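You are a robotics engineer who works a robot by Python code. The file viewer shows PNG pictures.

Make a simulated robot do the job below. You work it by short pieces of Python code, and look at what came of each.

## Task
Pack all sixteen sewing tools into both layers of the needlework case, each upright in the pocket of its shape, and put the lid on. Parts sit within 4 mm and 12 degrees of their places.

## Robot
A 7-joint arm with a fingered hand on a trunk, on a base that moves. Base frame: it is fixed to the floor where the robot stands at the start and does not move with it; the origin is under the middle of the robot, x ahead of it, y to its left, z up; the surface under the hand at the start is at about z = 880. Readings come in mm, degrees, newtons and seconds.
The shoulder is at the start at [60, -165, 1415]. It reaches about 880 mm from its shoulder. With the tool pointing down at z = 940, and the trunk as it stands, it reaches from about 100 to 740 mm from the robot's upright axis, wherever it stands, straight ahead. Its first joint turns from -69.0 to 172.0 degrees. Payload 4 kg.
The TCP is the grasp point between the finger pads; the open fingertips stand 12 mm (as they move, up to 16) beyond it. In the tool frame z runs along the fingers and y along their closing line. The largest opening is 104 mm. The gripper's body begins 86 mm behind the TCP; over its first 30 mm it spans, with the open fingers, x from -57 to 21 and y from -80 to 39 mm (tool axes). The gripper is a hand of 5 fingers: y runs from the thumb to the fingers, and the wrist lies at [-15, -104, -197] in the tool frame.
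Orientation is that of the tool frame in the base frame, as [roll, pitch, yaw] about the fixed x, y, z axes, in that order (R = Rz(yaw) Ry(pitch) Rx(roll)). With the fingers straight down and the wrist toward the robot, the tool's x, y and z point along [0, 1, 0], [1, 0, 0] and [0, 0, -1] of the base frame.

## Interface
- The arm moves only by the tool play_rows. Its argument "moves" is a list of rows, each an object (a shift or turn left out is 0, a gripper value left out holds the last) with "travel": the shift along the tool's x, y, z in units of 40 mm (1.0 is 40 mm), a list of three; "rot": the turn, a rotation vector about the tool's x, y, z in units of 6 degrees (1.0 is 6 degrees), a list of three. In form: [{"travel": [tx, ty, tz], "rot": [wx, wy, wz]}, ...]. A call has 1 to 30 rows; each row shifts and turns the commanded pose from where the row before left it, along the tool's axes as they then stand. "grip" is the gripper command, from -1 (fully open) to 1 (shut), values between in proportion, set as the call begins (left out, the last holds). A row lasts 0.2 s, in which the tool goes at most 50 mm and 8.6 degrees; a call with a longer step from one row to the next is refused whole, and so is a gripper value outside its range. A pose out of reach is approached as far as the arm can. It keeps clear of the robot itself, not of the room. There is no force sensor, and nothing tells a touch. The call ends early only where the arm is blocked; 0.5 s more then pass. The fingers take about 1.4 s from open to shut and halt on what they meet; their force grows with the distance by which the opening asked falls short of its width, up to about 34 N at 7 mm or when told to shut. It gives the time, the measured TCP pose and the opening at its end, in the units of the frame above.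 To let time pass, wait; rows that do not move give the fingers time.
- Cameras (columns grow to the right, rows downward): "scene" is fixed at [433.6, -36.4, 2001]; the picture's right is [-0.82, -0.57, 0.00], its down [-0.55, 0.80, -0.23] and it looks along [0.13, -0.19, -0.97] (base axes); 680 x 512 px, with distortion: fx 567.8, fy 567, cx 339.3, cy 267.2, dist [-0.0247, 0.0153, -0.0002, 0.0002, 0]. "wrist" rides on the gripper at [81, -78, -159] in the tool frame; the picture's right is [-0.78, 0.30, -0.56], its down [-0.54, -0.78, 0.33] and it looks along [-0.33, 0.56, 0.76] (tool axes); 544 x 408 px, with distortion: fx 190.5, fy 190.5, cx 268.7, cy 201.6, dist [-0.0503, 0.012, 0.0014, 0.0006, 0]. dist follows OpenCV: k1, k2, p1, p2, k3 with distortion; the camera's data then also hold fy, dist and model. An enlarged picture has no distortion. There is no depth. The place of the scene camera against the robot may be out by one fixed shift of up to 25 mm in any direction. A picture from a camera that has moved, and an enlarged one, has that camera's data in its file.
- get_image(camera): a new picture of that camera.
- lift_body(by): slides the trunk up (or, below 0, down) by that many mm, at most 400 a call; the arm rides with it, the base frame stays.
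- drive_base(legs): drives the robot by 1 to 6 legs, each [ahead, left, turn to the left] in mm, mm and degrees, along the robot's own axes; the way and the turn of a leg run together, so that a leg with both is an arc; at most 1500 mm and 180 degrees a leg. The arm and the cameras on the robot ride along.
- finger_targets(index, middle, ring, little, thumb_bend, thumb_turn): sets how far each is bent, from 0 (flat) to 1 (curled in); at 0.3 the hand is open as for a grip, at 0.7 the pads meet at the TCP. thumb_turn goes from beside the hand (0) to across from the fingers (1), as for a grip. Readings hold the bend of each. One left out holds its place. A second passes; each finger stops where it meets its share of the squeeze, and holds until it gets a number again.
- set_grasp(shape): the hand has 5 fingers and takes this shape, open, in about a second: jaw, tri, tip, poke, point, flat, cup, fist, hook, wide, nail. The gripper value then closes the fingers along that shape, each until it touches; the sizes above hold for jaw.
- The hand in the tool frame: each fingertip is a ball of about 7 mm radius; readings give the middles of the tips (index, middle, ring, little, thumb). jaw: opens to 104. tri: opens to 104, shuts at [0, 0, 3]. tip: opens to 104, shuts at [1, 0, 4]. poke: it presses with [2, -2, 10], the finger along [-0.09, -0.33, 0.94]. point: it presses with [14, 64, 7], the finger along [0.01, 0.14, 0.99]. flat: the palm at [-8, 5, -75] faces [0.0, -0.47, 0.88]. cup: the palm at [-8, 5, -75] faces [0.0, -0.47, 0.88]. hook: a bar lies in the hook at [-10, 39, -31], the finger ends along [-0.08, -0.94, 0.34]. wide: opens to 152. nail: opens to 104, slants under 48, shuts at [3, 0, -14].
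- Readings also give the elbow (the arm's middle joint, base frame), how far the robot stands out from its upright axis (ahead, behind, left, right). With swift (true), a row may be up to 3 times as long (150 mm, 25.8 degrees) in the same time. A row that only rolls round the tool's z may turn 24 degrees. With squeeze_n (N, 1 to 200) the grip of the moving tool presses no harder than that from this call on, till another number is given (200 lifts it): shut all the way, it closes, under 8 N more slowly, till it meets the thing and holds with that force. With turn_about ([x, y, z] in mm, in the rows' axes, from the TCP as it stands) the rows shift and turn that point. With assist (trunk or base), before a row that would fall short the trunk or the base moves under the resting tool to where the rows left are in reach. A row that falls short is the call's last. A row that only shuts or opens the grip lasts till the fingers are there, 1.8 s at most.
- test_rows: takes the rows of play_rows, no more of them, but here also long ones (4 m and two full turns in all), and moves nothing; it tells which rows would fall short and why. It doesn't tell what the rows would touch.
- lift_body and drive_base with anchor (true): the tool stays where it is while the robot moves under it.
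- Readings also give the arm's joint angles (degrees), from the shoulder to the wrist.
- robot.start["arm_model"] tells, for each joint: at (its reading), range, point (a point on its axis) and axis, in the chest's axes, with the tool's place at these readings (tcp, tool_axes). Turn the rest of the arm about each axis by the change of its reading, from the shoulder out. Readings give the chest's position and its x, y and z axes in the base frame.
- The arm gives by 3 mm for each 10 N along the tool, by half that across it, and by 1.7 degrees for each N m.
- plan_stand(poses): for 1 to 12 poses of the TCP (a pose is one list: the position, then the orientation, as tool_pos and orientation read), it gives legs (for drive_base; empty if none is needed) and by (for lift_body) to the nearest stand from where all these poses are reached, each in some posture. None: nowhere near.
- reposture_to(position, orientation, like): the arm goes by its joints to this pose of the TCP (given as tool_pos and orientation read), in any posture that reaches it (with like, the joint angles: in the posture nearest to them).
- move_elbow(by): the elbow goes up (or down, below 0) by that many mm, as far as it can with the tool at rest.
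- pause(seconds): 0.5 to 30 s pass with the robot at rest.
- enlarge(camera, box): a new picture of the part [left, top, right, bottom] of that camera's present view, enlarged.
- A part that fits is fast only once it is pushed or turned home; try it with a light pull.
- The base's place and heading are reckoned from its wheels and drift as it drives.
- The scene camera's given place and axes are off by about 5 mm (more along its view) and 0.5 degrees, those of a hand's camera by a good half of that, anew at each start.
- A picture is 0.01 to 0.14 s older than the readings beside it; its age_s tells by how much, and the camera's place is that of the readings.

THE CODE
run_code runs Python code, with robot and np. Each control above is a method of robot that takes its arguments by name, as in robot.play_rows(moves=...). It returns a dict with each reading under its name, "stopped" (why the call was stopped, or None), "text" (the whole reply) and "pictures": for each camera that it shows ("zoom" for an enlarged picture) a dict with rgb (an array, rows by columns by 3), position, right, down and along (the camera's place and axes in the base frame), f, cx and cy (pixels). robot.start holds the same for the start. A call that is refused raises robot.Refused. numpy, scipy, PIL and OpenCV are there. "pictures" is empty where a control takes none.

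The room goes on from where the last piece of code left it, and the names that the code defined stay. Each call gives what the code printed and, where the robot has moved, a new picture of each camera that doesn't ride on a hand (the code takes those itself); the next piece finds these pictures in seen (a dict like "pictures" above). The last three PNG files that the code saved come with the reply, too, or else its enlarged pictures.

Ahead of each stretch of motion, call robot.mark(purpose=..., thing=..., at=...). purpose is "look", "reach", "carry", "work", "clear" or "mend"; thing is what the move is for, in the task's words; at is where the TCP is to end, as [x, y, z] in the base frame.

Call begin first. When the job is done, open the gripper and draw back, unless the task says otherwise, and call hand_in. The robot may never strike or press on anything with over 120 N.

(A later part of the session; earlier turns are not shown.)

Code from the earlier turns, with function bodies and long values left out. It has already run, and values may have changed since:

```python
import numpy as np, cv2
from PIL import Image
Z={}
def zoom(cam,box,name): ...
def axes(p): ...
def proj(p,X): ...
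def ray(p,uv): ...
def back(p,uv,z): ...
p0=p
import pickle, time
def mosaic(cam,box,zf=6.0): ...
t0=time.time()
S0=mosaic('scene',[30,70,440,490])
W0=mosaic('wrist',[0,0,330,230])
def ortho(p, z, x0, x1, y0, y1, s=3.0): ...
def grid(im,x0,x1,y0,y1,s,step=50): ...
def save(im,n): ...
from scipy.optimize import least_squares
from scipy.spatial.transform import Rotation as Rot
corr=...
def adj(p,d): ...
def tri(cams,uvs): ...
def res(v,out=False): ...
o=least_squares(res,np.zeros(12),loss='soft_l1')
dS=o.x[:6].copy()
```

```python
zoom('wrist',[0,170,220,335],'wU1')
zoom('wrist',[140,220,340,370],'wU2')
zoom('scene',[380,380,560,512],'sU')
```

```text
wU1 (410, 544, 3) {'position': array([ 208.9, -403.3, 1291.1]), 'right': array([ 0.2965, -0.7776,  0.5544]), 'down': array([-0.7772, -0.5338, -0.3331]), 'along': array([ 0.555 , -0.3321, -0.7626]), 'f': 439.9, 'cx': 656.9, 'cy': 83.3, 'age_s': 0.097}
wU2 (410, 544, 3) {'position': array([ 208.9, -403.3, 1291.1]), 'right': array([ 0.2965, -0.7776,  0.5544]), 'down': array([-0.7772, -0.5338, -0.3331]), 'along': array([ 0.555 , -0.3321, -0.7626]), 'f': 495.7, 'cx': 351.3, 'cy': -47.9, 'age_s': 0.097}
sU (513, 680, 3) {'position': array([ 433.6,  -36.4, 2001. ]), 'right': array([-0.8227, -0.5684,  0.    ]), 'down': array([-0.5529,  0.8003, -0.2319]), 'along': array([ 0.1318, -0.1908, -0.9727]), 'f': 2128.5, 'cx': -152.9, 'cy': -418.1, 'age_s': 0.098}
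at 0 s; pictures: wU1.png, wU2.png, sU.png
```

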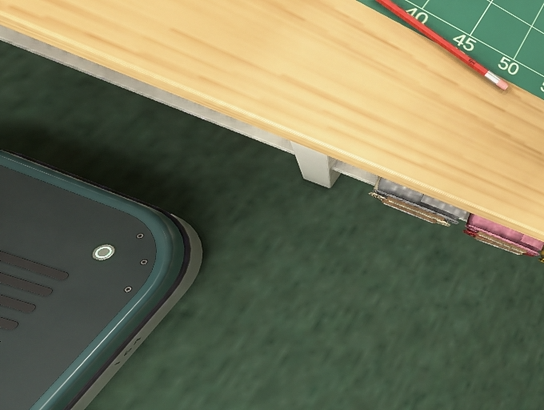

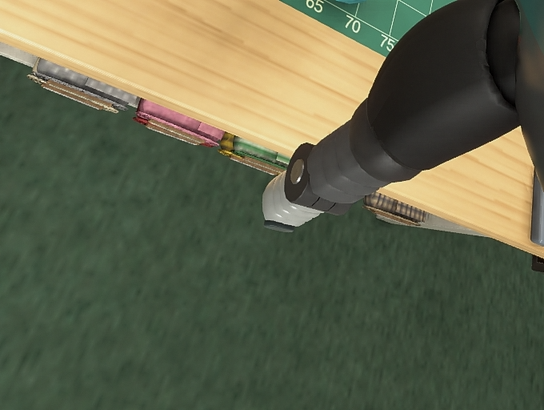

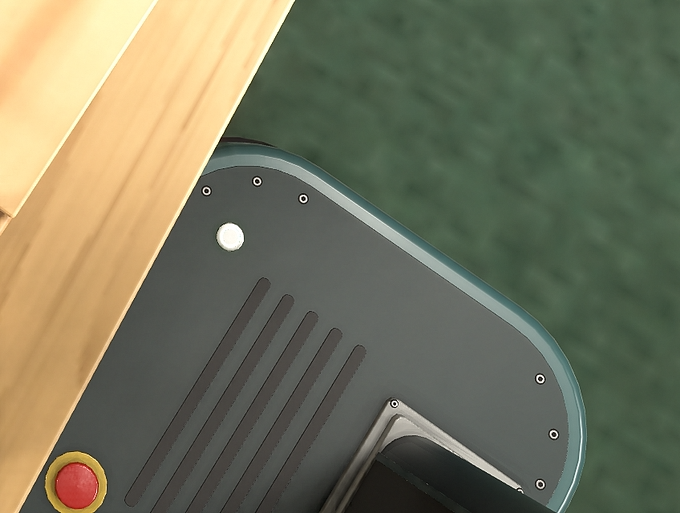

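```python
zoom('scene',[520,150,680,290],'sH')
zoom('scene',[420,110,540,210],'sCone')
poses=[[872,-380,915,180,0,90],[872,110,915,180,0,90],[615,200,905,180,0,90],[615,-468,905,180,0,90],[735,-455,905,180,0,90],[735,182,905,180,0,90],[620,-135,910,180,0,180],[677,-135,1030,180,0,90]]
r=robot.plan_stand(poses=poses); print(r['text'])
r=robot.plan_stand(poses=poses[2:]); print(r['text'])
r=robot.plan_stand(poses=poses[:1]); print(r['text'])
r=robot.plan_stand(poses=poses[1:2]); print(r['text'])
```

```text
sH (513, 680, 3) {'position': array([ 433.6,  -36.4, 2001. ]), 'right': array([-0.8227, -0.5684,  0.    ]), 'down': array([-0.5529,  0.8003, -0.2319]), 'along': array([ 0.1318, -0.1908, -0.9727]), 'f': 2063.5, 'cx': -612.7, 'cy': 429.4, 'age_s': 0.098}
sCone (513, 680, 3) {'position': array([ 433.6,  -36.4, 2001. ]), 'right': array([-0.8227, -0.5684,  0.    ]), 'down': array([-0.5529,  0.8003, -0.2319]), 'along': array([ 0.1318, -0.1908, -0.9727]), 'f': 2891.4, 'cx': -378.8, 'cy': 805.0, 'age_s': 0.098}
legs: [[75.0, -75.0, 0.0], [0.0, 0.0, 60.0]]
by: -300.0
legs: [[75.0, 0.0, 0.0], [0.0, 0.0, 30.0]]
by: -200.0
legs: [[75.0, -300.0, 0.0], [0.0, 0.0, 60.0]]
by: -200.0
legs: [[75.0, 75.0, 0.0], [0.0, 0.0, 60.0]]
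by: -200.0
at 0 s; pictures: scene, sH.png, sCone.png
```

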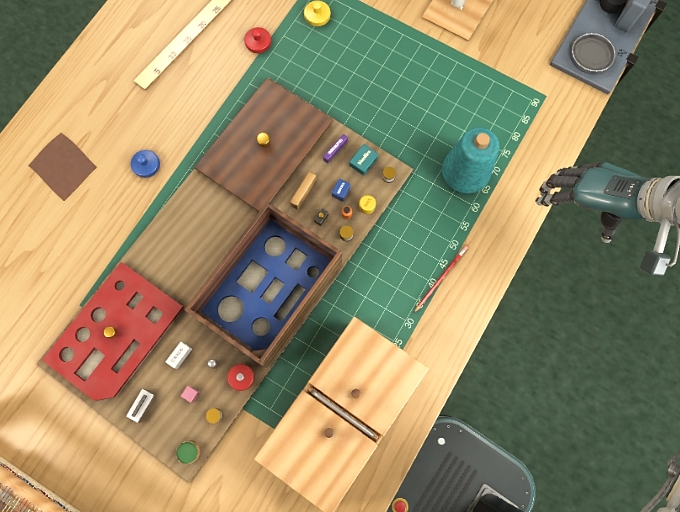

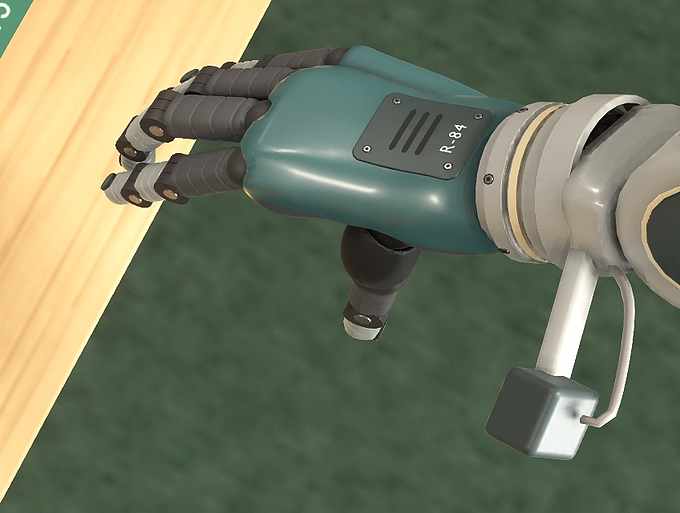

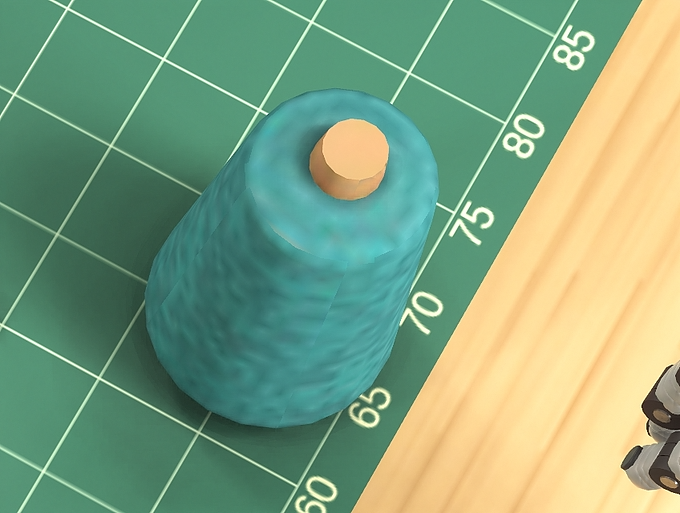

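```python
for uv in [(302,180),(330,187),(340,176)]: print('leg',back(Z['wU1'],uv,0).round())
for uv in [(0,43),(150,100),(295,155)]: print('shelf',[back(Z['wU1'],uv,z).round() for z in (100,150,250,400,820)])
for uv in [(0,26),(150,84),(295,140),(543,238)]: print('edge',[back(Z['wU1'],uv,z).round() for z in (850,880)])
for uv in [(0,152),(170,213),(200,260),(80,405)]: print('base',[back(Z['wU1'],uv,z).round() for z in (50,150,250,300)])
for uv in [(395,400),(525,490),(380,455),(322,512),(230,237),(225,145),(580,420)]: print('col',[back(Z['sU'],uv,z).round() for z in (200,250,300)])
print('cone base',back(Z['sCone'],(270,310),881), [back(Z['sCone'],(355,148),z).round() for z in (1000,1020,1040,1060)])
AM=robot.start['arm_model']
AX=np.array(AM['axis']); AX/=np.linalg.norm(AX,axis=1)[:,None]; PT=np.array(AM['point']); Q0=np.array(AM['at']); RNG=np.array(AM['range'])
T0=np.eye(4); T0[:3,:3]=np.array(AM['tool_axes']).T; T0[:3,3]=AM['tcp']
U,_,Vt=np.linalg.svd(T0[:3,:3]); T0[:3,:3]=U@Vt
def fk(q):
    T=np.eye(4); pts=[]
    for i in range(7):
        pts.append(T[:3,:3]@PT[i]+T[:3,3])
        R=Rot.from_rotvec(AX[i]*np.radians(q[i]-Q0[i])).as_matrix(); M=np.eye(4); M[:3,:3]=R; M[:3,3]=PT[i]-R@PT[i]; T=T@M
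    return T@T0,np.array(pts)
print(np.linalg.norm(PT[3]-PT[1]),np.linalg.norm(PT[5]-PT[3]))
for q4 in (2,10,20,40):
    q=Q0.copy(); q[3]=q4; T,P=fk(q); print(q4,np.linalg.norm(P[5]-P[1]))
print('wrist in tool',np.linalg.inv(T0)@np.r_[PT[5],1])
```

```text
leg [ 355. -224.    0.]
leg [ 365. -280.    0.]
leg [ 395. -282.    0.]
shelf [array([349., 267., 100.]), array([343., 239., 150.]), array([331., 183., 250.]), array([314.,  98., 400.]), array([ 264., -138.,  820.])]
shelf [array([364.,  55., 100.]), array([357.,  35., 150.]), array([344.,  -3., 250.]), array([325., -61., 400.]), array([ 270., -222.,  820.])]
shelf [array([ 381., -197.,  100.]), array([ 374., -206.,  150.]), array([ 360., -223.,  250.]), array([ 338., -249.,  400.]), array([ 277., -322.,  820.])]
edge [array([ 270., -147.,  850.]), array([ 266., -165.,  880.])]
edge [array([ 276., -226.,  850.]), array([ 271., -238.,  880.])]
edge [array([ 283., -320.,  850.]), array([ 278., -325.,  880.])]
edge [array([ 297., -541.,  850.]), array([ 291., -531.,  880.])]
base [array([202., 160.,  50.]), array([203., 115., 150.]), array([203.,  69., 250.]), array([203.,  47., 300.])]
base [array([207., -91.,  50.]), array([ 207., -116.,  150.]), array([ 207., -141.,  250.]), array([ 207., -154.,  300.])]
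base [array([ 154., -183.,   50.]), array([ 158., -201.,  150.]), array([ 163., -219.,  250.]), array([ 165., -228.,  300.])]
base [array([ -79., -190.,   50.]), array([ -56., -208.,  150.]), array([ -33., -225.,  250.]), array([ -21., -233.,  300.])]
col [array([-62., -86., 200.]), array([-49., -85., 250.]), array([-35., -84., 300.])]
col [array([-182.,  -87.,  200.]), array([-165.,  -86.,  250.]), array([-148.,  -85.,  300.])]
col [array([-74., -45., 200.]), array([-60., -44., 250.]), array([-46., -44., 300.])]
col [array([-58.,  17., 200.]), array([-45.,  16., 250.]), array([-31.,  14., 300.])]
col [array([ 112., -117.,  200.]), array([ 121., -115.,  250.]), array([ 130., -113.,  300.])]
col [array([ 154., -176.,  200.]), array([ 162., -172.,  250.]), array([ 170., -168.,  300.])]
col [array([-191., -157.,  200.]), array([-174., -154.,  250.]), array([-157., -151.,  300.])]
cone base [ 483.84394567 -583.00615134  881.        ] [array([ 487., -599., 1000.]), array([ 485., -588., 1020.]), array([ 484., -576., 1040.]), array([ 483., -565., 1060.])]
340.5812825156426 320.66964309082954
2 660.6360268069614
10 661.0160698168247
20 656.9678275584222
40 633.9545900533197
wrist in tool [ -15.01265481 -104.42253089 -197.25246574    1.        ]
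at 0 s; pictures: none, as the robot has not moved
```

```python
lib=r'''
import numpy as np, cv2
from scipy.spatial.transform import Rotation as Rot
from scipy.spatial import ConvexHull
from scipy.ndimage import map_coordinates, gaussian_filter1d
ANG=np.linspace(0,2*np.pi,72,endpoint=False); CIR=np.stack([np.cos(ANG),np.sin(ANG)],1)
SQ=np.array([[1,1],[-1,1],[-1,-1],[1,-1]],float)
def Rz(a):
    a=np.radians(a); return np.array([[np.cos(a),-np.sin(a),0],[np.sin(a),np.cos(a),0],[0,0,1]])
def lift(xy,z): return np.c_[xy,np.full(len(xy),z)]
def rbox(W,L,z0,z1,r): 
    xy=SQ*[W/2-r,L/2-r]; return np.r_[lift(xy,z0+r),lift(xy,z1-r)]
def rcyl(D,z0,z1,r,D1=None):
    return np.r_[lift(CIR*(D/2-r),z0+r),lift(CIR*((D if D1 is None else D1)/2-r),z1-r)]
class Rec(dict):
    def __init__(s,d): s.d=d; s.used=set()
    def __getitem__(s,k): s.used.add(k); return s.d[k]
class Shape:
    # fn(P)->(pts,r); solid: occludes others
    def __init__(s,name,fn,solid=True,group=None,keep=None,w=1.0): s.name=name; s.fn=fn; s.solid=solid; s.group=group or name; s.keep=keep; s.w=w
def ortho_axes(p):
    R=np.array([p['right'],p['down'],p['along']],float); U,_,Vt=np.linalg.svd(R); return U@Vt
def pj(C,A,p,X):
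    c=(X-C)@A.T; return np.stack([p['f']*c[:,0]/c[:,2]+p['cx'],p['f']*c[:,1]/c[:,2]+p['cy']],1)
def contour(sh,P,C,A,p,step):
    pts,r=sh.fn(P)
    if (((pts-C)@A[2])<20).any(): return None
    uv=pj(C,A,p,pts); h=ConvexHull(uv).vertices; h2=np.roll(h,-1)
    e=uv[h2]-uv[h]; ln=np.linalg.norm(e,axis=1); cum=np.r_[0,np.cumsum(ln)]
    n_=int(np.clip(cum[-1]/step,24,260)); s=(np.arange(n_)+0.5)*cum[-1]/n_
    k=np.searchsorted(cum,s)-1; t=(s-cum[k])/ln[k]
    n=np.stack([e[k,1],-e[k,0]],1)/ln[k,None]
    i,j=h[k],h2[k]
    m=np.cross(pts[i]-C,pts[j]-C); m/=np.linalg.norm(m,axis=1)[:,None]
    sg=np.sign(((m@A.T)[:,:2]*n).sum(1)); m*=sg[:,None]
    ok=(ln[k]<25)|((t*ln[k]>4)&((1-t)*ln[k]>4))
    return dict(i=i[ok],j=j[ok],t=t[ok],n=n[ok],m=m[ok])
def cpts(sh,P,c):
    pts,r=sh.fn(P); return pts[c['i']]*(1-c['t'][:,None])+pts[c['j']]*c['t'][:,None]+r*c['m']
def occluded(X,C,hulls,margin=0.6):
    occ=np.zeros(len(X),bool); d=X-C; L=np.linalg.norm(d,axis=1); d=d/L[:,None]
    for eq,r in hulls:
        a=d@eq[:,:3].T; b=-(eq[:,:3]@C+eq[:,3]-r-margin)
        with np.errstate(divide='ignore',invalid='ignore'): t=b[None,:]/a
        tin=np.where(a<0,t,-1e9).max(1); tout=np.where(a>0,t,1e9).min(1)
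        occ|=(tin<tout)&(tin<L-2.5)&(tout>0)
    return occ
def search(img,uv,n,rng,sig):
    s=np.arange(-rng-3,rng+3.01,0.5); tg=np.stack([-n[:,1],n[:,0]],1)
    prof=0
    for o in (-2,-1,0,1,2):
        q=uv[:,None,:]+s[None,:,None]*n[:,None,:]+o*tg[:,None,:]
        prof=prof+cv2.remap(img,q[...,0].astype(np.float32),q[...,1].astype(np.float32),cv2.INTER_LINEAR)/5
    g=np.linalg.norm(gaussian_filter1d(prof,1.6,axis=1,order=1,mode='nearest'),axis=2)*2
    pk=np.zeros_like(g,bool); pk[:,1:-1]=(g[:,1:-1]>=g[:,:-2])&(g[:,1:-1]>g[:,2:]); pk&=(np.abs(s)<=rng)[None]
    sc=np.where(pk,g*np.exp(-0.5*(s/sig)**2)[None],0); k=sc.argmax(1); I=np.arange(len(k)); k=np.clip(k,1,len(s)-2)
    a,b,c=g[I,k-1],g[I,k],g[I,k+1]; den=a-2*b+c; off=np.where(den<-1e-6,0.5*(a-c)/np.minimum(den,-1e-6),0)
    return s[k]+0.5*np.clip(off,-1,1),np.where(sc[I,k]>0,b,0)
def measure(view,P,rng_mm,step=7,gmin=3.0):
    p=view['p']; C,A=view['cam'](P); out=[]
    if 'img' not in view: view['img']=p['rgb'].astype(np.float32)
    img=view['img']; H,W=img.shape[:2]
    hulls=[]
    for sh in view['shapes']+view.get('occ',[]):
        if sh.solid:
            pts,r=sh.fn(P); hulls.append((sh,np.unique(ConvexHull(pts).equations.round(5),axis=0),r))
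    for sh in view['shapes']:
        if sh.w<=0: continue
        c=contour(sh,P,C,A,p,step)
        if c is None: continue
        X=cpts(sh,P,c); uv=pj(C,A,p,X); dist=np.linalg.norm(X-C,axis=1); sc=p['f']/np.mean((X-C)@A[2])
        rng=max(2.5,rng_mm*sc)
        ok=(uv[:,0]>rng+6)&(uv[:,0]<W-rng-6)&(uv[:,1]>rng+6)&(uv[:,1]<H-rng-6)
        if not ok.any(): continue
        ok&=~occluded(X,C,[(e,r) for s2,e,r in hulls if s2 is not sh and s2.name not in getattr(sh,'ignore',())])
        if sh.keep is not None: ok&=sh.keep(P,X,C,c)
        ui=np.clip(uv.round().astype(int),0,[W-1,H-1])
        if 'mask' in view: ok&=view['mask'][ui[:,1],ui[:,0]]==0
        if ok.sum()<3: continue
        c={k:v[ok] for k,v in c.items()}; uv=uv[ok]
        d,g=search(img,uv,c['n'],rng,rng*0.7)
        ok=g>gmin
        if ok.sum()<3: continue
        c={k:v[ok] for k,v in c.items()}; c['obs']=uv[ok]+d[ok,None]*c['n']; c['w']=np.clip(g[ok]/12,0.3,1)*sh.w; c['sc']=sc
        out.append((view,sh,c))
    return out
def blockres(b,P):
    view,sh,c=b; C,A=view['cam'](P); return ((pj(C,A,view['p'],cpts(sh,P,c))-c['obs'])*c['n']).sum(1)
def solve(blocks,P,prior,free=None,iters=3,cs=1.0,extra=None):
    deps=[]
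    for b in blocks:
        R=Rec(P); blockres(b,R); deps.append([k for k in R.used if k in prior and (free is None or free(k))])
    names=sorted(set(k for d in deps for k in d)); ix={k:i for i,k in enumerate(names)}
    for it in range(iters):
        Hh=np.zeros((len(names),)*2); g=np.zeros(len(names))
        for b,d in zip(blocks,deps):
            if not d: continue
            r=blockres(b,P); J=np.zeros((len(r),len(d)))
            for a,k in enumerate(d):
                v=P[k]; P[k]=v+1e-3; J[:,a]=(blockres(b,P)-r)/1e-3; P[k]=v
            w=b[2]['w']/(1+(r/cs)**2)/1.5**2
            I=[ix[k] for k in d]; Hh[np.ix_(I,I)]+=J.T@(J*w[:,None]); g[I]+=J.T@(w*r)
        for k,i in ix.items():
            mu,sg=prior[k]; Hh[i,i]+=1/sg**2; g[i]+=(P[k]-mu)/sg**2
        dx=-np.linalg.solve(Hh,g)
        for k,i in ix.items(): P[k]+=dx[i]
    sd=np.sqrt(np.diag(np.linalg.inv(Hh))); return dict(zip(names,sd))
def fit(views,P,prior,rngs=(3,2,1.2,0.8),free=None,verbose=False):
    for rg in rngs:
        bl=[b for v in views for b in measure(v,P,rg)]
        sd=solve(bl,P,prior,free,cs=max(0.8,rg*0.8))
    if verbose:
        for v in views:
            r=np.concatenate([blockres(b,P) for b in bl if b[0] is v] or [np.zeros(1)]); print(v['name'],len(r),'med',np.median(np.abs(r)).round(2),'in',(np.abs(r)<1).mean().round(2))
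    return bl,sd
def overlay(view,P,bl=None,box=None,s=1.0):
    p=view['p']; C,A=view['cam'](P); im=p['rgb']
    if box is None: box=[0,0,im.shape[1],im.shape[0]]
    box=[int(max(0,box[0])),int(max(0,box[1])),int(min(im.shape[1],box[2])),int(min(im.shape[0],box[3]))]
    im=cv2.resize(im[box[1]:box[3],box[0]:box[2]],None,fx=s,fy=s,interpolation=cv2.INTER_CUBIC).copy()
    def dot(q,col):
        q=((q-box[:2]+0.5)*s-0.5)*16
        if np.abs(q).max()<1e6: cv2.circle(im,(int(q[0]),int(q[1])),16,col,-1,cv2.LINE_AA,4)
    if bl is None:
        for sh in view['shapes']:
            c=contour(sh,P,C,A,p,7)
            if c is None: continue
            for q in pj(C,A,p,cpts(sh,P,c)): dot(q,(0,255,255))
    else:
        for b in bl:
            if b[0] is not view: continue
            r=blockres(b,P)
            for q,e in zip(pj(C,A,p,cpts(b[1],P,b[2])),r): dot(q,(0,255,0) if abs(e)<1 else (255,0,255))
    return im
'''
open('efit.py','w').write(lib); exec(lib)
P={}; PR={}
def par(k,v,s): P[k]=float(v); PR[k]=(float(v),s)
for i,k in enumerate(['x','y','z']): par('S.'+k,0,12); par('HE.'+k,0,2)
for i,k in enumerate(['a','b','c']): par('S.'+k,0,0.4); par('HE.'+k,0,0.25)
for i,k in enumerate('xyzabc'): P['S.'+k]=dS[i]
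def v3(P,n,ks): return np.array([P[n+'.'+k] for k in ks])
def rv(v): return Rot.from_rotvec(np.radians(v)).as_matrix()
def scene_view(name,p,shapes):
    A0=ortho_axes(p); C0=np.array(p['position'],float)
    return dict(name=name,p=p,shapes=shapes,cam=lambda P:(C0+v3(P,'S','xyz'),A0@rv(v3(P,'S','abc')).T))
def wrist_view(name,p,shapes,sp=0.4,sr=0.1):
    A0=ortho_axes(p); C0=np.array(p['position'],float)
    for k in 'xyz': par(name+'.'+k,0,sp)
    for k in 'abc': par(name+'.'+k,0,sr)
    return dict(name=name,p=p,shapes=shapes,cam=lambda P:(C0+v3(P,'HE','xyz')@A0+v3(P,name,'xyz'),rv(v3(P,'HE','abc')).T@A0@rv(v3(P,name,'abc')).T))
Sa=adj(S0,dS)
def o2w(px,py,y1,z,x1=800,s=4.5):
    X=np.array([x1-py/s,y1-px/s,905.]); return back(Sa,proj(S0,X),z)
par('zb',886.5,10)
OBJ={ # top-face centre in ortho crop, kind, dims
'bar':((433,280,-250),'box',(17,77,22),-4.5,2),'bodkins':((947,287,-250),'box',(13,67,21),4.8,2),
'btn':((311,569,-250),'box',(15.5,29.5,20),-0.5,0.5),'hooks':((632,568,-250),'box',(27,35,21),-8.5,2),
'needles':((1005,569,-250),'box',(39,51.5,21),2,2),'white':((303,276,250),'box',(25,57,20),-7,0.5),
'chalk':((822,272,250),'box',(21,47.5,21),0,2),'pink':((617,560,250),'box',(23,23,21),-2.5,2),
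'spA':((315,846,-250),'cyl',(26.5,26.5,22),0,0),'spB':((1017,849,-250),'cyl',(26.5,26.5,22),0,0),'spC':((591,838,250),'cyl',(26.5,26.5,22),0,0),
'wax':((656,845,-250),'cyl',(33,33,22),0,2),'bottle':((483,734,-250),'cyl',(21,21,22),0,2),
'green':((230,836,250),'cyl',(40,40,21),0,1),'tape':((978,831,250),'cyl',(49,49,21),0,2),'thimble':((932,560,250),'cyl',(17.5,14,22),0,1)}
for n,((px,py,y1),kind,(W,L,H),yaw,r) in OBJ.items():
    X=o2w(px,py,y1,886.5+H); par(n+'.x',X[0],10); par(n+'.y',X[1],10); par(n+'.W',W,2); par(n+'.H',H,4)
    if kind=='box': par(n+'.t',-yaw,5); par(n+'.L',L,2)
    par(n+'.r',r,0.7 if r>0 else 0.01)
par('thimble.W1',13,2)
def local_shapes(n):
    kind=OBJ[n][1]
    if kind=='box': L=[(n,lambda P:(rbox(P[n+'.W'],P[n+'.L'],0,P[n+'.H'],P[n+'.r']),P[n+'.r']),True)]
    elif n.startswith('sp'): L=[(n+'_top',lambda P:(rcyl(P[n+'.W'],P[n+'.H']-P['sp.f'],P[n+'.H'],0),0),True),(n+'_bot',lambda P:(rcyl(P[n+'.W'],0,P['sp.f'],0),0),True),(n+'_thr',lambda P:(rcyl(P['sp.d'],P['sp.f'],P[n+'.H']-P['sp.f'],0),0),True)]
    elif n=='thimble': L=[(n,lambda P:(rcyl(P[n+'.W'],0,P[n+'.H'],P[n+'.r'],P[n+'.W1']),P[n+'.r']),True)]
    else: L=[(n,lambda P:(rcyl(P[n+'.W'],0,P[n+'.H'],P[n+'.r']),P[n+'.r']),True)]
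    if n=='bottle': L.append(('cap',lambda P:(rcyl(P['cap.W'],P[n+'.H'],P['cap.H'],0.5),0.5),True))
    if n=='btn': L.append(('bt',lambda P:(rcyl(P['bt.W'],P[n+'.H'],P['bt.H'],0.5),0.5),True))
    if n=='tape': L.append(('hub',lambda P:(rcyl(P['hub.W'],P[n+'.H'],P['hub.H'],0.3),0.3),True))
    if n=='white': L.append(('lev',lambda P:(rbox(P['lev.W'],P['lev.L'],P[n+'.H'],P['lev.H'],0.5),0.5),True))
    return L
par('sp.f',2,1); par('sp.d',24.5,1); par('cap.W',12.5,1); par('cap.H',28,3); par('bt.W',9,1); par('bt.H',24,3); par('hub.W',13,1); par('hub.H',22.5,3)
par('lev.W',6.5,1); par('lev.L',43,2); par('lev.H',25,3)
def placed(n,pose):
    out=[]
    for nm,f,solid in local_shapes(n):
        def fn(P,f=f):
            R,t=pose(P); pts,r=f(P); return pts@R.T+t,r
        out.append(Shape(nm,fn,solid,group=n))
    return out
def start_pose(n): return lambda P:(Rz(P[n+'.t']) if OBJ[n][1]=='box' else np.eye(3),np.array([P[n+'.x'],P[n+'.y'],P['zb']]))
SH={n:placed(n,start_pose(n)) for n in OBJ}
# case
c1=o2w(40,76,0,969); c2=o2w(1262,920,0,969); print(c1,c2)
par('case.x',(c1[0]+c2[0])/2,10); par('case.y',(c1[1]+c2[1])/2,10); par('case.t',-0.5,2); par('case.W',c1[0]-c2[0],4); par('case.L',c1[1]-c2[1],4); par('case.H',82.5,5); par('case.w',7.5,1); par('blue.z',18,4); par('blue.d',12,4)
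def cpose(P): return Rz(P['case.t']),np.array([P['case.x'],P['case.y'],P['zb']])
def inframe(pose,f):
    def fn(P):
        R,t=pose(P); pts,r=f(P); return pts@R.T+t,r
    return fn
CASE=[Shape('case',inframe(cpose,lambda P:(rbox(P['case.W'],P['case.L'],0,P['case.H'],0.8),0.8)),solid=False)]
CASE.append(Shape('casein',inframe(cpose,lambda P:(lift(SQ*[P['case.W']/2-P['case.w'],P['case.L']/2-P['case.w']],P['case.H']),0)),solid=False,w=0.3))
WALLS=[]
for sx,sy in [(1,0),(-1,0),(0,1),(0,-1)]:
    WALLS.append(Shape('wall',inframe(cpose,lambda P,sx=sx,sy=sy:(rbox(P['case.w'] if sx else P['case.W'],P['case.w'] if sy else P['case.L'],0,P['case.H'],0)+[sx*(P['case.W']-P['case.w'])/2,sy*(P['case.L']-P['case.w'])/2,0],0)),w=0))
for s in CASE: s.ignore=('wall',)
BP={'tape':((280,403),(52,)),'wax':((305,719),(36,)),'needles':((623,387),(42,54.5)),'chalk':((622,612),(24,50.5)),'bar':((621,802),(20,80.5)),'green':((966,388),(43,)),'hooks':((974,618),(30,38)),'bottle':((964,812),(24,))}
def pocket_shapes(n,dims,pose,zk,dk):
    def rim(P): return (CIR*P['p'+n+'.W']/2 if len(dims)==1 else SQ*[P['p'+n+'.W']/2,P['p'+n+'.L']/2])+[P['p'+n+'.u'],P['p'+n+'.v']]
    top=Shape('p'+n,inframe(pose,lambda P:(lift(rim(P),P[zk]),0)),solid=False)
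    def keep(P,X,C,c):
        T=top.fn(P)[0]; z=T[0,2]; Y=C+(X-C)*((z-C[2])/(X[:,2]-C[2]))[:,None]; eq=ConvexHull(T[:,:2]).equations
        return (Y[:,:2]@eq[:,:2].T+eq[:,2]).max(1)<-1.3
    bot=Shape('pb'+n,inframe(pose,lambda P:(lift(rim(P),P[zk]-P[dk]),0)),solid=False,keep=keep)
    return [top,bot]
PK={}
for n,((px,py),dims) in BP.items():
    X=o2w(px,py,0,904.5); R,t=cpose(P); l=R.T@(X-t); par('p'+n+'.u',l[0],5); par('p'+n+'.v',l[1],5); par('p'+n+'.W',dims[0],1.5)
    if len(dims)>1: par('p'+n+'.L',dims[1],1.5)
    PK[n]=pocket_shapes(n,dims,cpose,'blue.z','blue.d')
allsh=[s for n in SH for s in SH[n]]+CASE+WALLS+[s for n in PK for s in PK[n]]
V0=scene_view('S0',S0,list(allsh)); V1=wrist_view('W0',W0,list(allsh))
for i,k in enumerate('abc'): P['W0.'+k]=o.x[9+i]
save(overlay(V1,P,None,[700,0,1900,1150]),'t1'); save(overlay(V0,P,None,[900,350,2350,1850],0.9),'t2')
```

```text
[769.86278745  -6.10698683 969.        ] [ 591.85453486 -260.40451709  969.        ]
at 0 s; pictures: t1.png, t2.png
```

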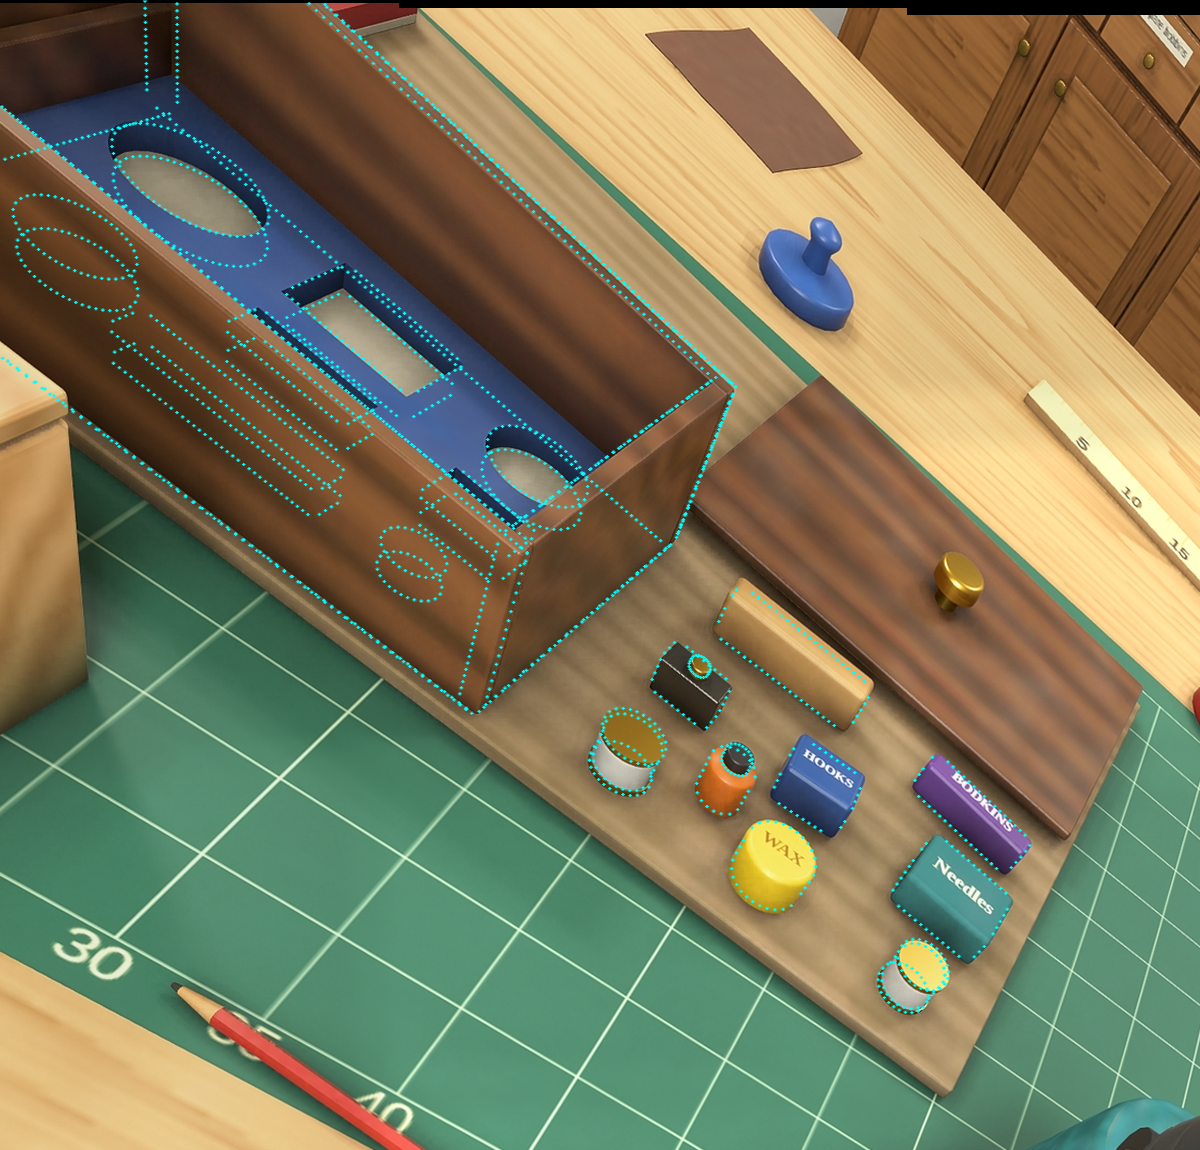

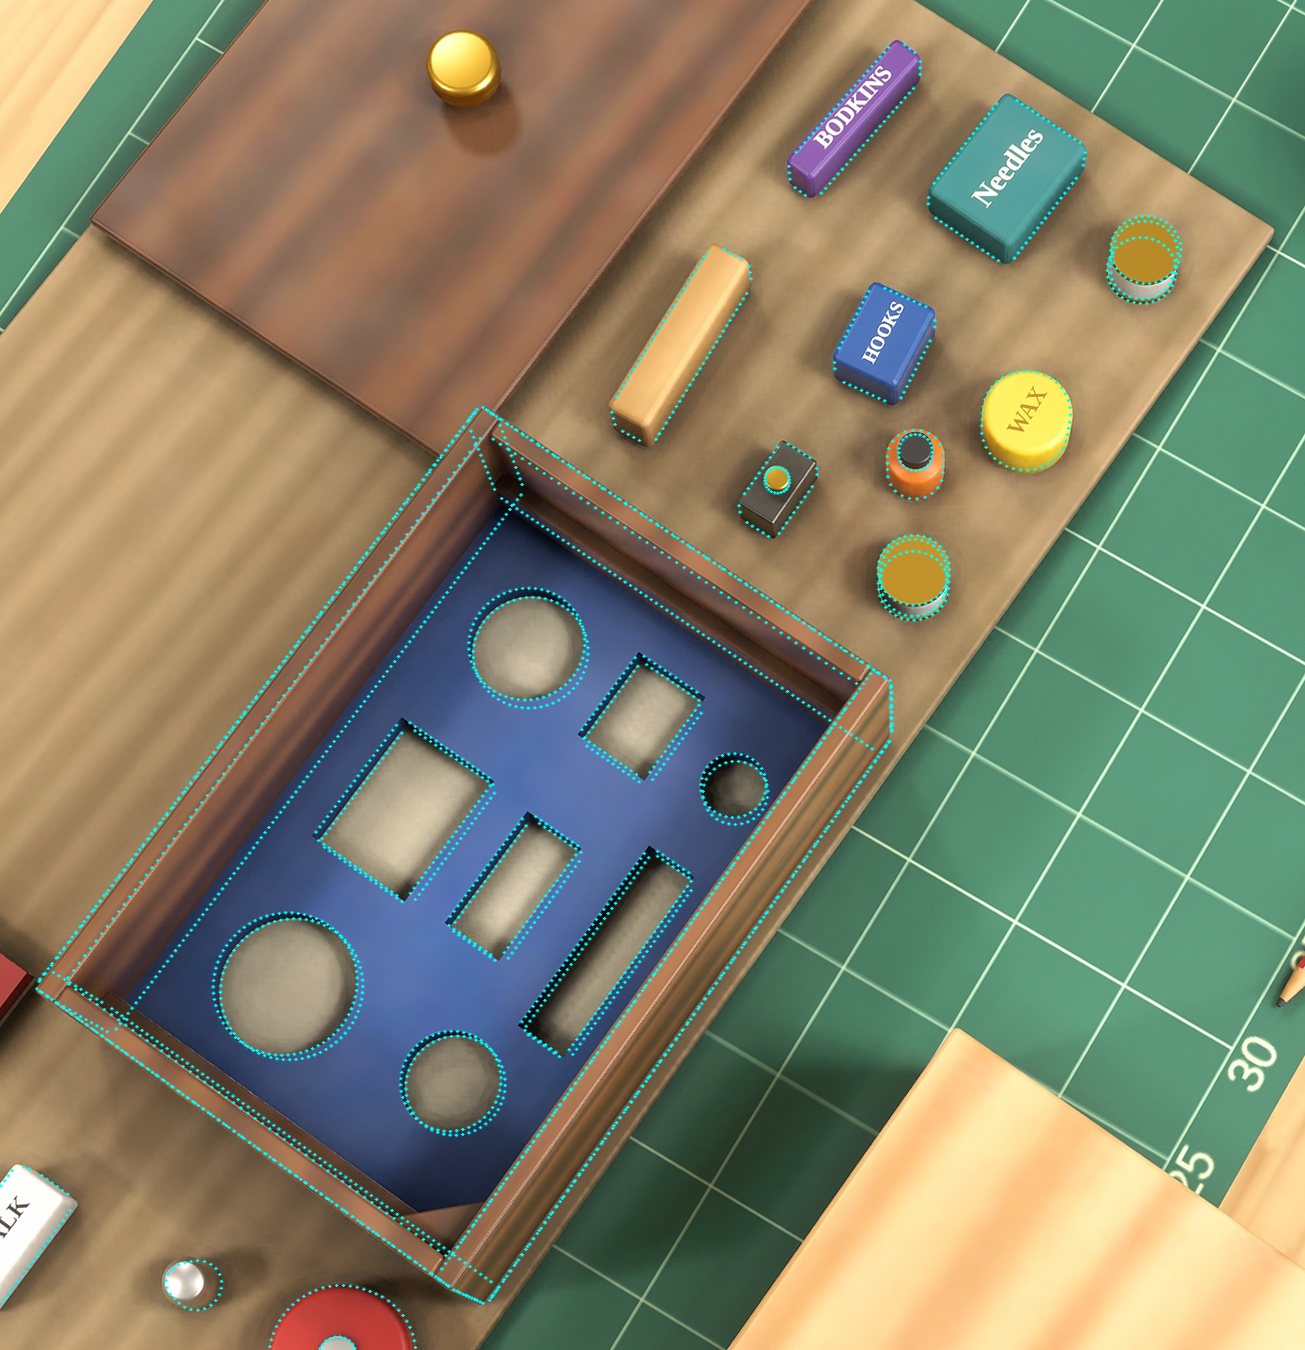

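```python
V1['mask']=np.zeros(W0['rgb'].shape[:2],np.uint8); cv2.fillPoly(V1['mask'],[np.array([[0,0],[270,0],[772,392],[795,685],[350,960],[0,800]])],1)
t0=time.time(); bl,sd=fit([V0,V1],P,PR,rngs=(2.5,2,1.5,1.0,0.8),verbose=True); print(time.time()-t0)
def show(keys):
    print(' | '.join(f"{k}={P[k]:.1f}" + (f"±{sd[k]:.1f}" if k in sd else '') for k in keys))
def showp(pre): show([k for k in P if k.startswith(pre+'.')])
show(['zb'])
for n in ['S','HE','W0','case','blue','sp','cap','bt','hub','lev']+list(OBJ)+['p'+n for n in BP]: showp(n)
save(overlay(V1,P,bl,[700,0,1900,1150]),'t1')
save(grid(ortho(S0,905,780,970,-25,245,4.5),780,970,-25,245,4.5,20),'oT')
save(grid(ortho(S0,905,765,970,-525,-245,4.5),765,970,-525,-245,4.5,20),'oL')
```

```text
S0 2142 med 0.11 in 0.95
W0 970 med 0.15 in 0.93
9.491615533828735
zb=884.1±2.6
S.x=-1.8±2.3 | S.y=6.9±2.3 | S.z=-6.3±3.3 | S.a=-0.1±0.1 | S.b=-0.4±0.1 | S.c=-0.2±0.2
HE.x=-0.1±1.8 | HE.y=-1.6±1.8 | HE.z=0.3±1.8 | HE.a=-0.2±0.1 | HE.b=-0.1±0.1 | HE.c=-0.2±0.2
W0.x=0.1±0.4 | W0.y=0.0±0.4 | W0.z=0.0±0.4 | W0.a=-0.0±0.1 | W0.b=0.0±0.1 | W0.c=0.0±0.1
case.x=679.0±1.9 | case.y=-134.6±1.9 | case.t=-0.4±0.2 | case.W=176.2±0.7 | case.L=255.9±1.0 | case.H=81.5±0.3 | case.w=7.7±0.1
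blue.z=16.5±0.2 | blue.d=11.0±0.1
sp.f=2.8±0.3 | sp.d=25.2±0.2
cap.W=12.8±0.2 | cap.H=29.7±0.4
bt.W=9.1±0.3 | bt.H=24.1±0.4
hub.W=13.0±0.3 | hub.H=24.5±1.5
lev.W=5.0±0.5 | lev.L=43.9±0.6 | lev.H=27.7±0.7
bar.x=741.5±2.0 | bar.y=-340.5±1.9 | bar.W=19.0±0.3 | bar.H=21.0±0.7 | bar.t=4.6±0.3 | bar.L=78.4±0.5 | bar.r=2.8±0.5
bodkins.x=739.5±2.1 | bodkins.y=-455.7±2.0 | bodkins.W=12.3±0.3 | bodkins.H=20.4±0.4 | bodkins.t=-5.3±0.3 | bodkins.L=67.7±0.5 | bodkins.r=2.0±0.5
btn.x=677.5±1.9 | btn.y=-314.9±1.8 | btn.W=15.1±0.4 | btn.H=22.5±0.4 | btn.t=0.6±0.8 | btn.L=29.8±0.4 | btn.r=0.4±0.5
hooks.x=676.5±1.9 | hooks.y=-385.0±1.8 | hooks.W=26.1±0.3 | hooks.H=24.5±0.5 | hooks.t=7.8±0.6 | hooks.L=35.2±0.3 | hooks.r=2.1±0.5
needles.x=676.7±2.0 | needles.y=-468.4±1.9 | needles.W=39.6±0.3 | needles.H=21.4±0.4 | needles.t=-2.3±0.4 | needles.L=52.0±0.3 | needles.r=2.1±0.5
white.x=743.9±2.5 | white.y=185.5±2.6 | white.W=23.4±0.7 | white.H=24.2±1.8 | white.t=6.7±0.3 | white.L=56.0±0.5 | white.r=0.7±0.7
chalk.x=743.6±2.3 | chalk.y=70.8±2.3 | chalk.W=22.0±0.8 | chalk.H=23.7±2.2 | chalk.t=-0.3±0.4 | chalk.L=48.1±0.4 | chalk.r=2.0±0.7
pink.x=680.6±2.3 | pink.y=116.3±2.4 | pink.W=23.6±0.7 | pink.H=21.8±2.4 | pink.t=2.4±1.0 | pink.L=23.8±0.4 | pink.r=1.9±0.7
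spA.x=615.5±1.8 | spA.y=-314.4±1.7 | spA.W=26.9±0.2 | spA.H=21.9±0.3 | spA.r=0.0
spB.x=614.5±1.8 | spB.y=-469.8±1.8 | spB.W=27.0±0.2 | spB.H=22.0±0.3 | spB.r=0.0
spC.x=619.7±2.2 | spC.y=122.6±2.3 | spC.W=26.7±0.2 | spC.H=17.3±1.0 | spC.r=0.0
wax.x=615.0±1.8 | wax.y=-389.5±1.7 | wax.W=33.9±0.2 | wax.H=22.8±0.5 | wax.r=1.4±0.5
bottle.x=640.4±1.8 | bottle.y=-351.9±1.7 | bottle.W=21.8±0.3 | bottle.H=23.4±0.4 | bottle.r=1.8±0.5
green.x=618.6±2.3 | green.y=201.2±2.5 | green.W=38.9±0.3 | green.H=23.5±1.7 | green.r=0.9±0.7
tape.x=619.9±2.0 | tape.y=36.2±2.1 | tape.W=49.8±0.3 | tape.H=20.9±1.8 | tape.r=1.6±0.5
thimble.x=679.9±2.2 | thimble.y=46.1±2.2 | thimble.W=17.8±0.6 | thimble.H=23.6±2.8 | thimble.r=0.9±0.7 | thimble.W1=13.2±1.0
ptape.u=36.3±0.2 | ptape.v=76.4±0.3 | ptape.W=52.3±0.2
pwax.u=-34.0±0.2 | pwax.v=70.5±0.3 | pwax.W=36.4±0.2
pneedles.u=40.3±0.2 | pneedles.v=0.2±0.1 | pneedles.W=42.5±0.2 | pneedles.L=54.6±0.2
pchalk.u=-9.9±0.1 | pchalk.v=0.3±0.1 | pchalk.W=24.5±0.2 | pchalk.L=50.6±0.3
pbar.u=-52.1±0.2 | pbar.v=0.3±0.1 | pbar.W=20.4±0.1 | pbar.L=80.6±0.4
pgreen.u=40.3±0.2 | pgreen.v=-76.1±0.3 | pgreen.W=43.4±0.2
phooks.u=-10.9±0.1 | phooks.v=-78.1±0.3 | phooks.W=30.5±0.2 | phooks.L=38.5±0.2
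pbottle.u=-54.1±0.2 | pbottle.v=-76.0±0.3 | pbottle.W=24.4±0.2
at 0 s; pictures: t1.png, oT.png, oL.png
```

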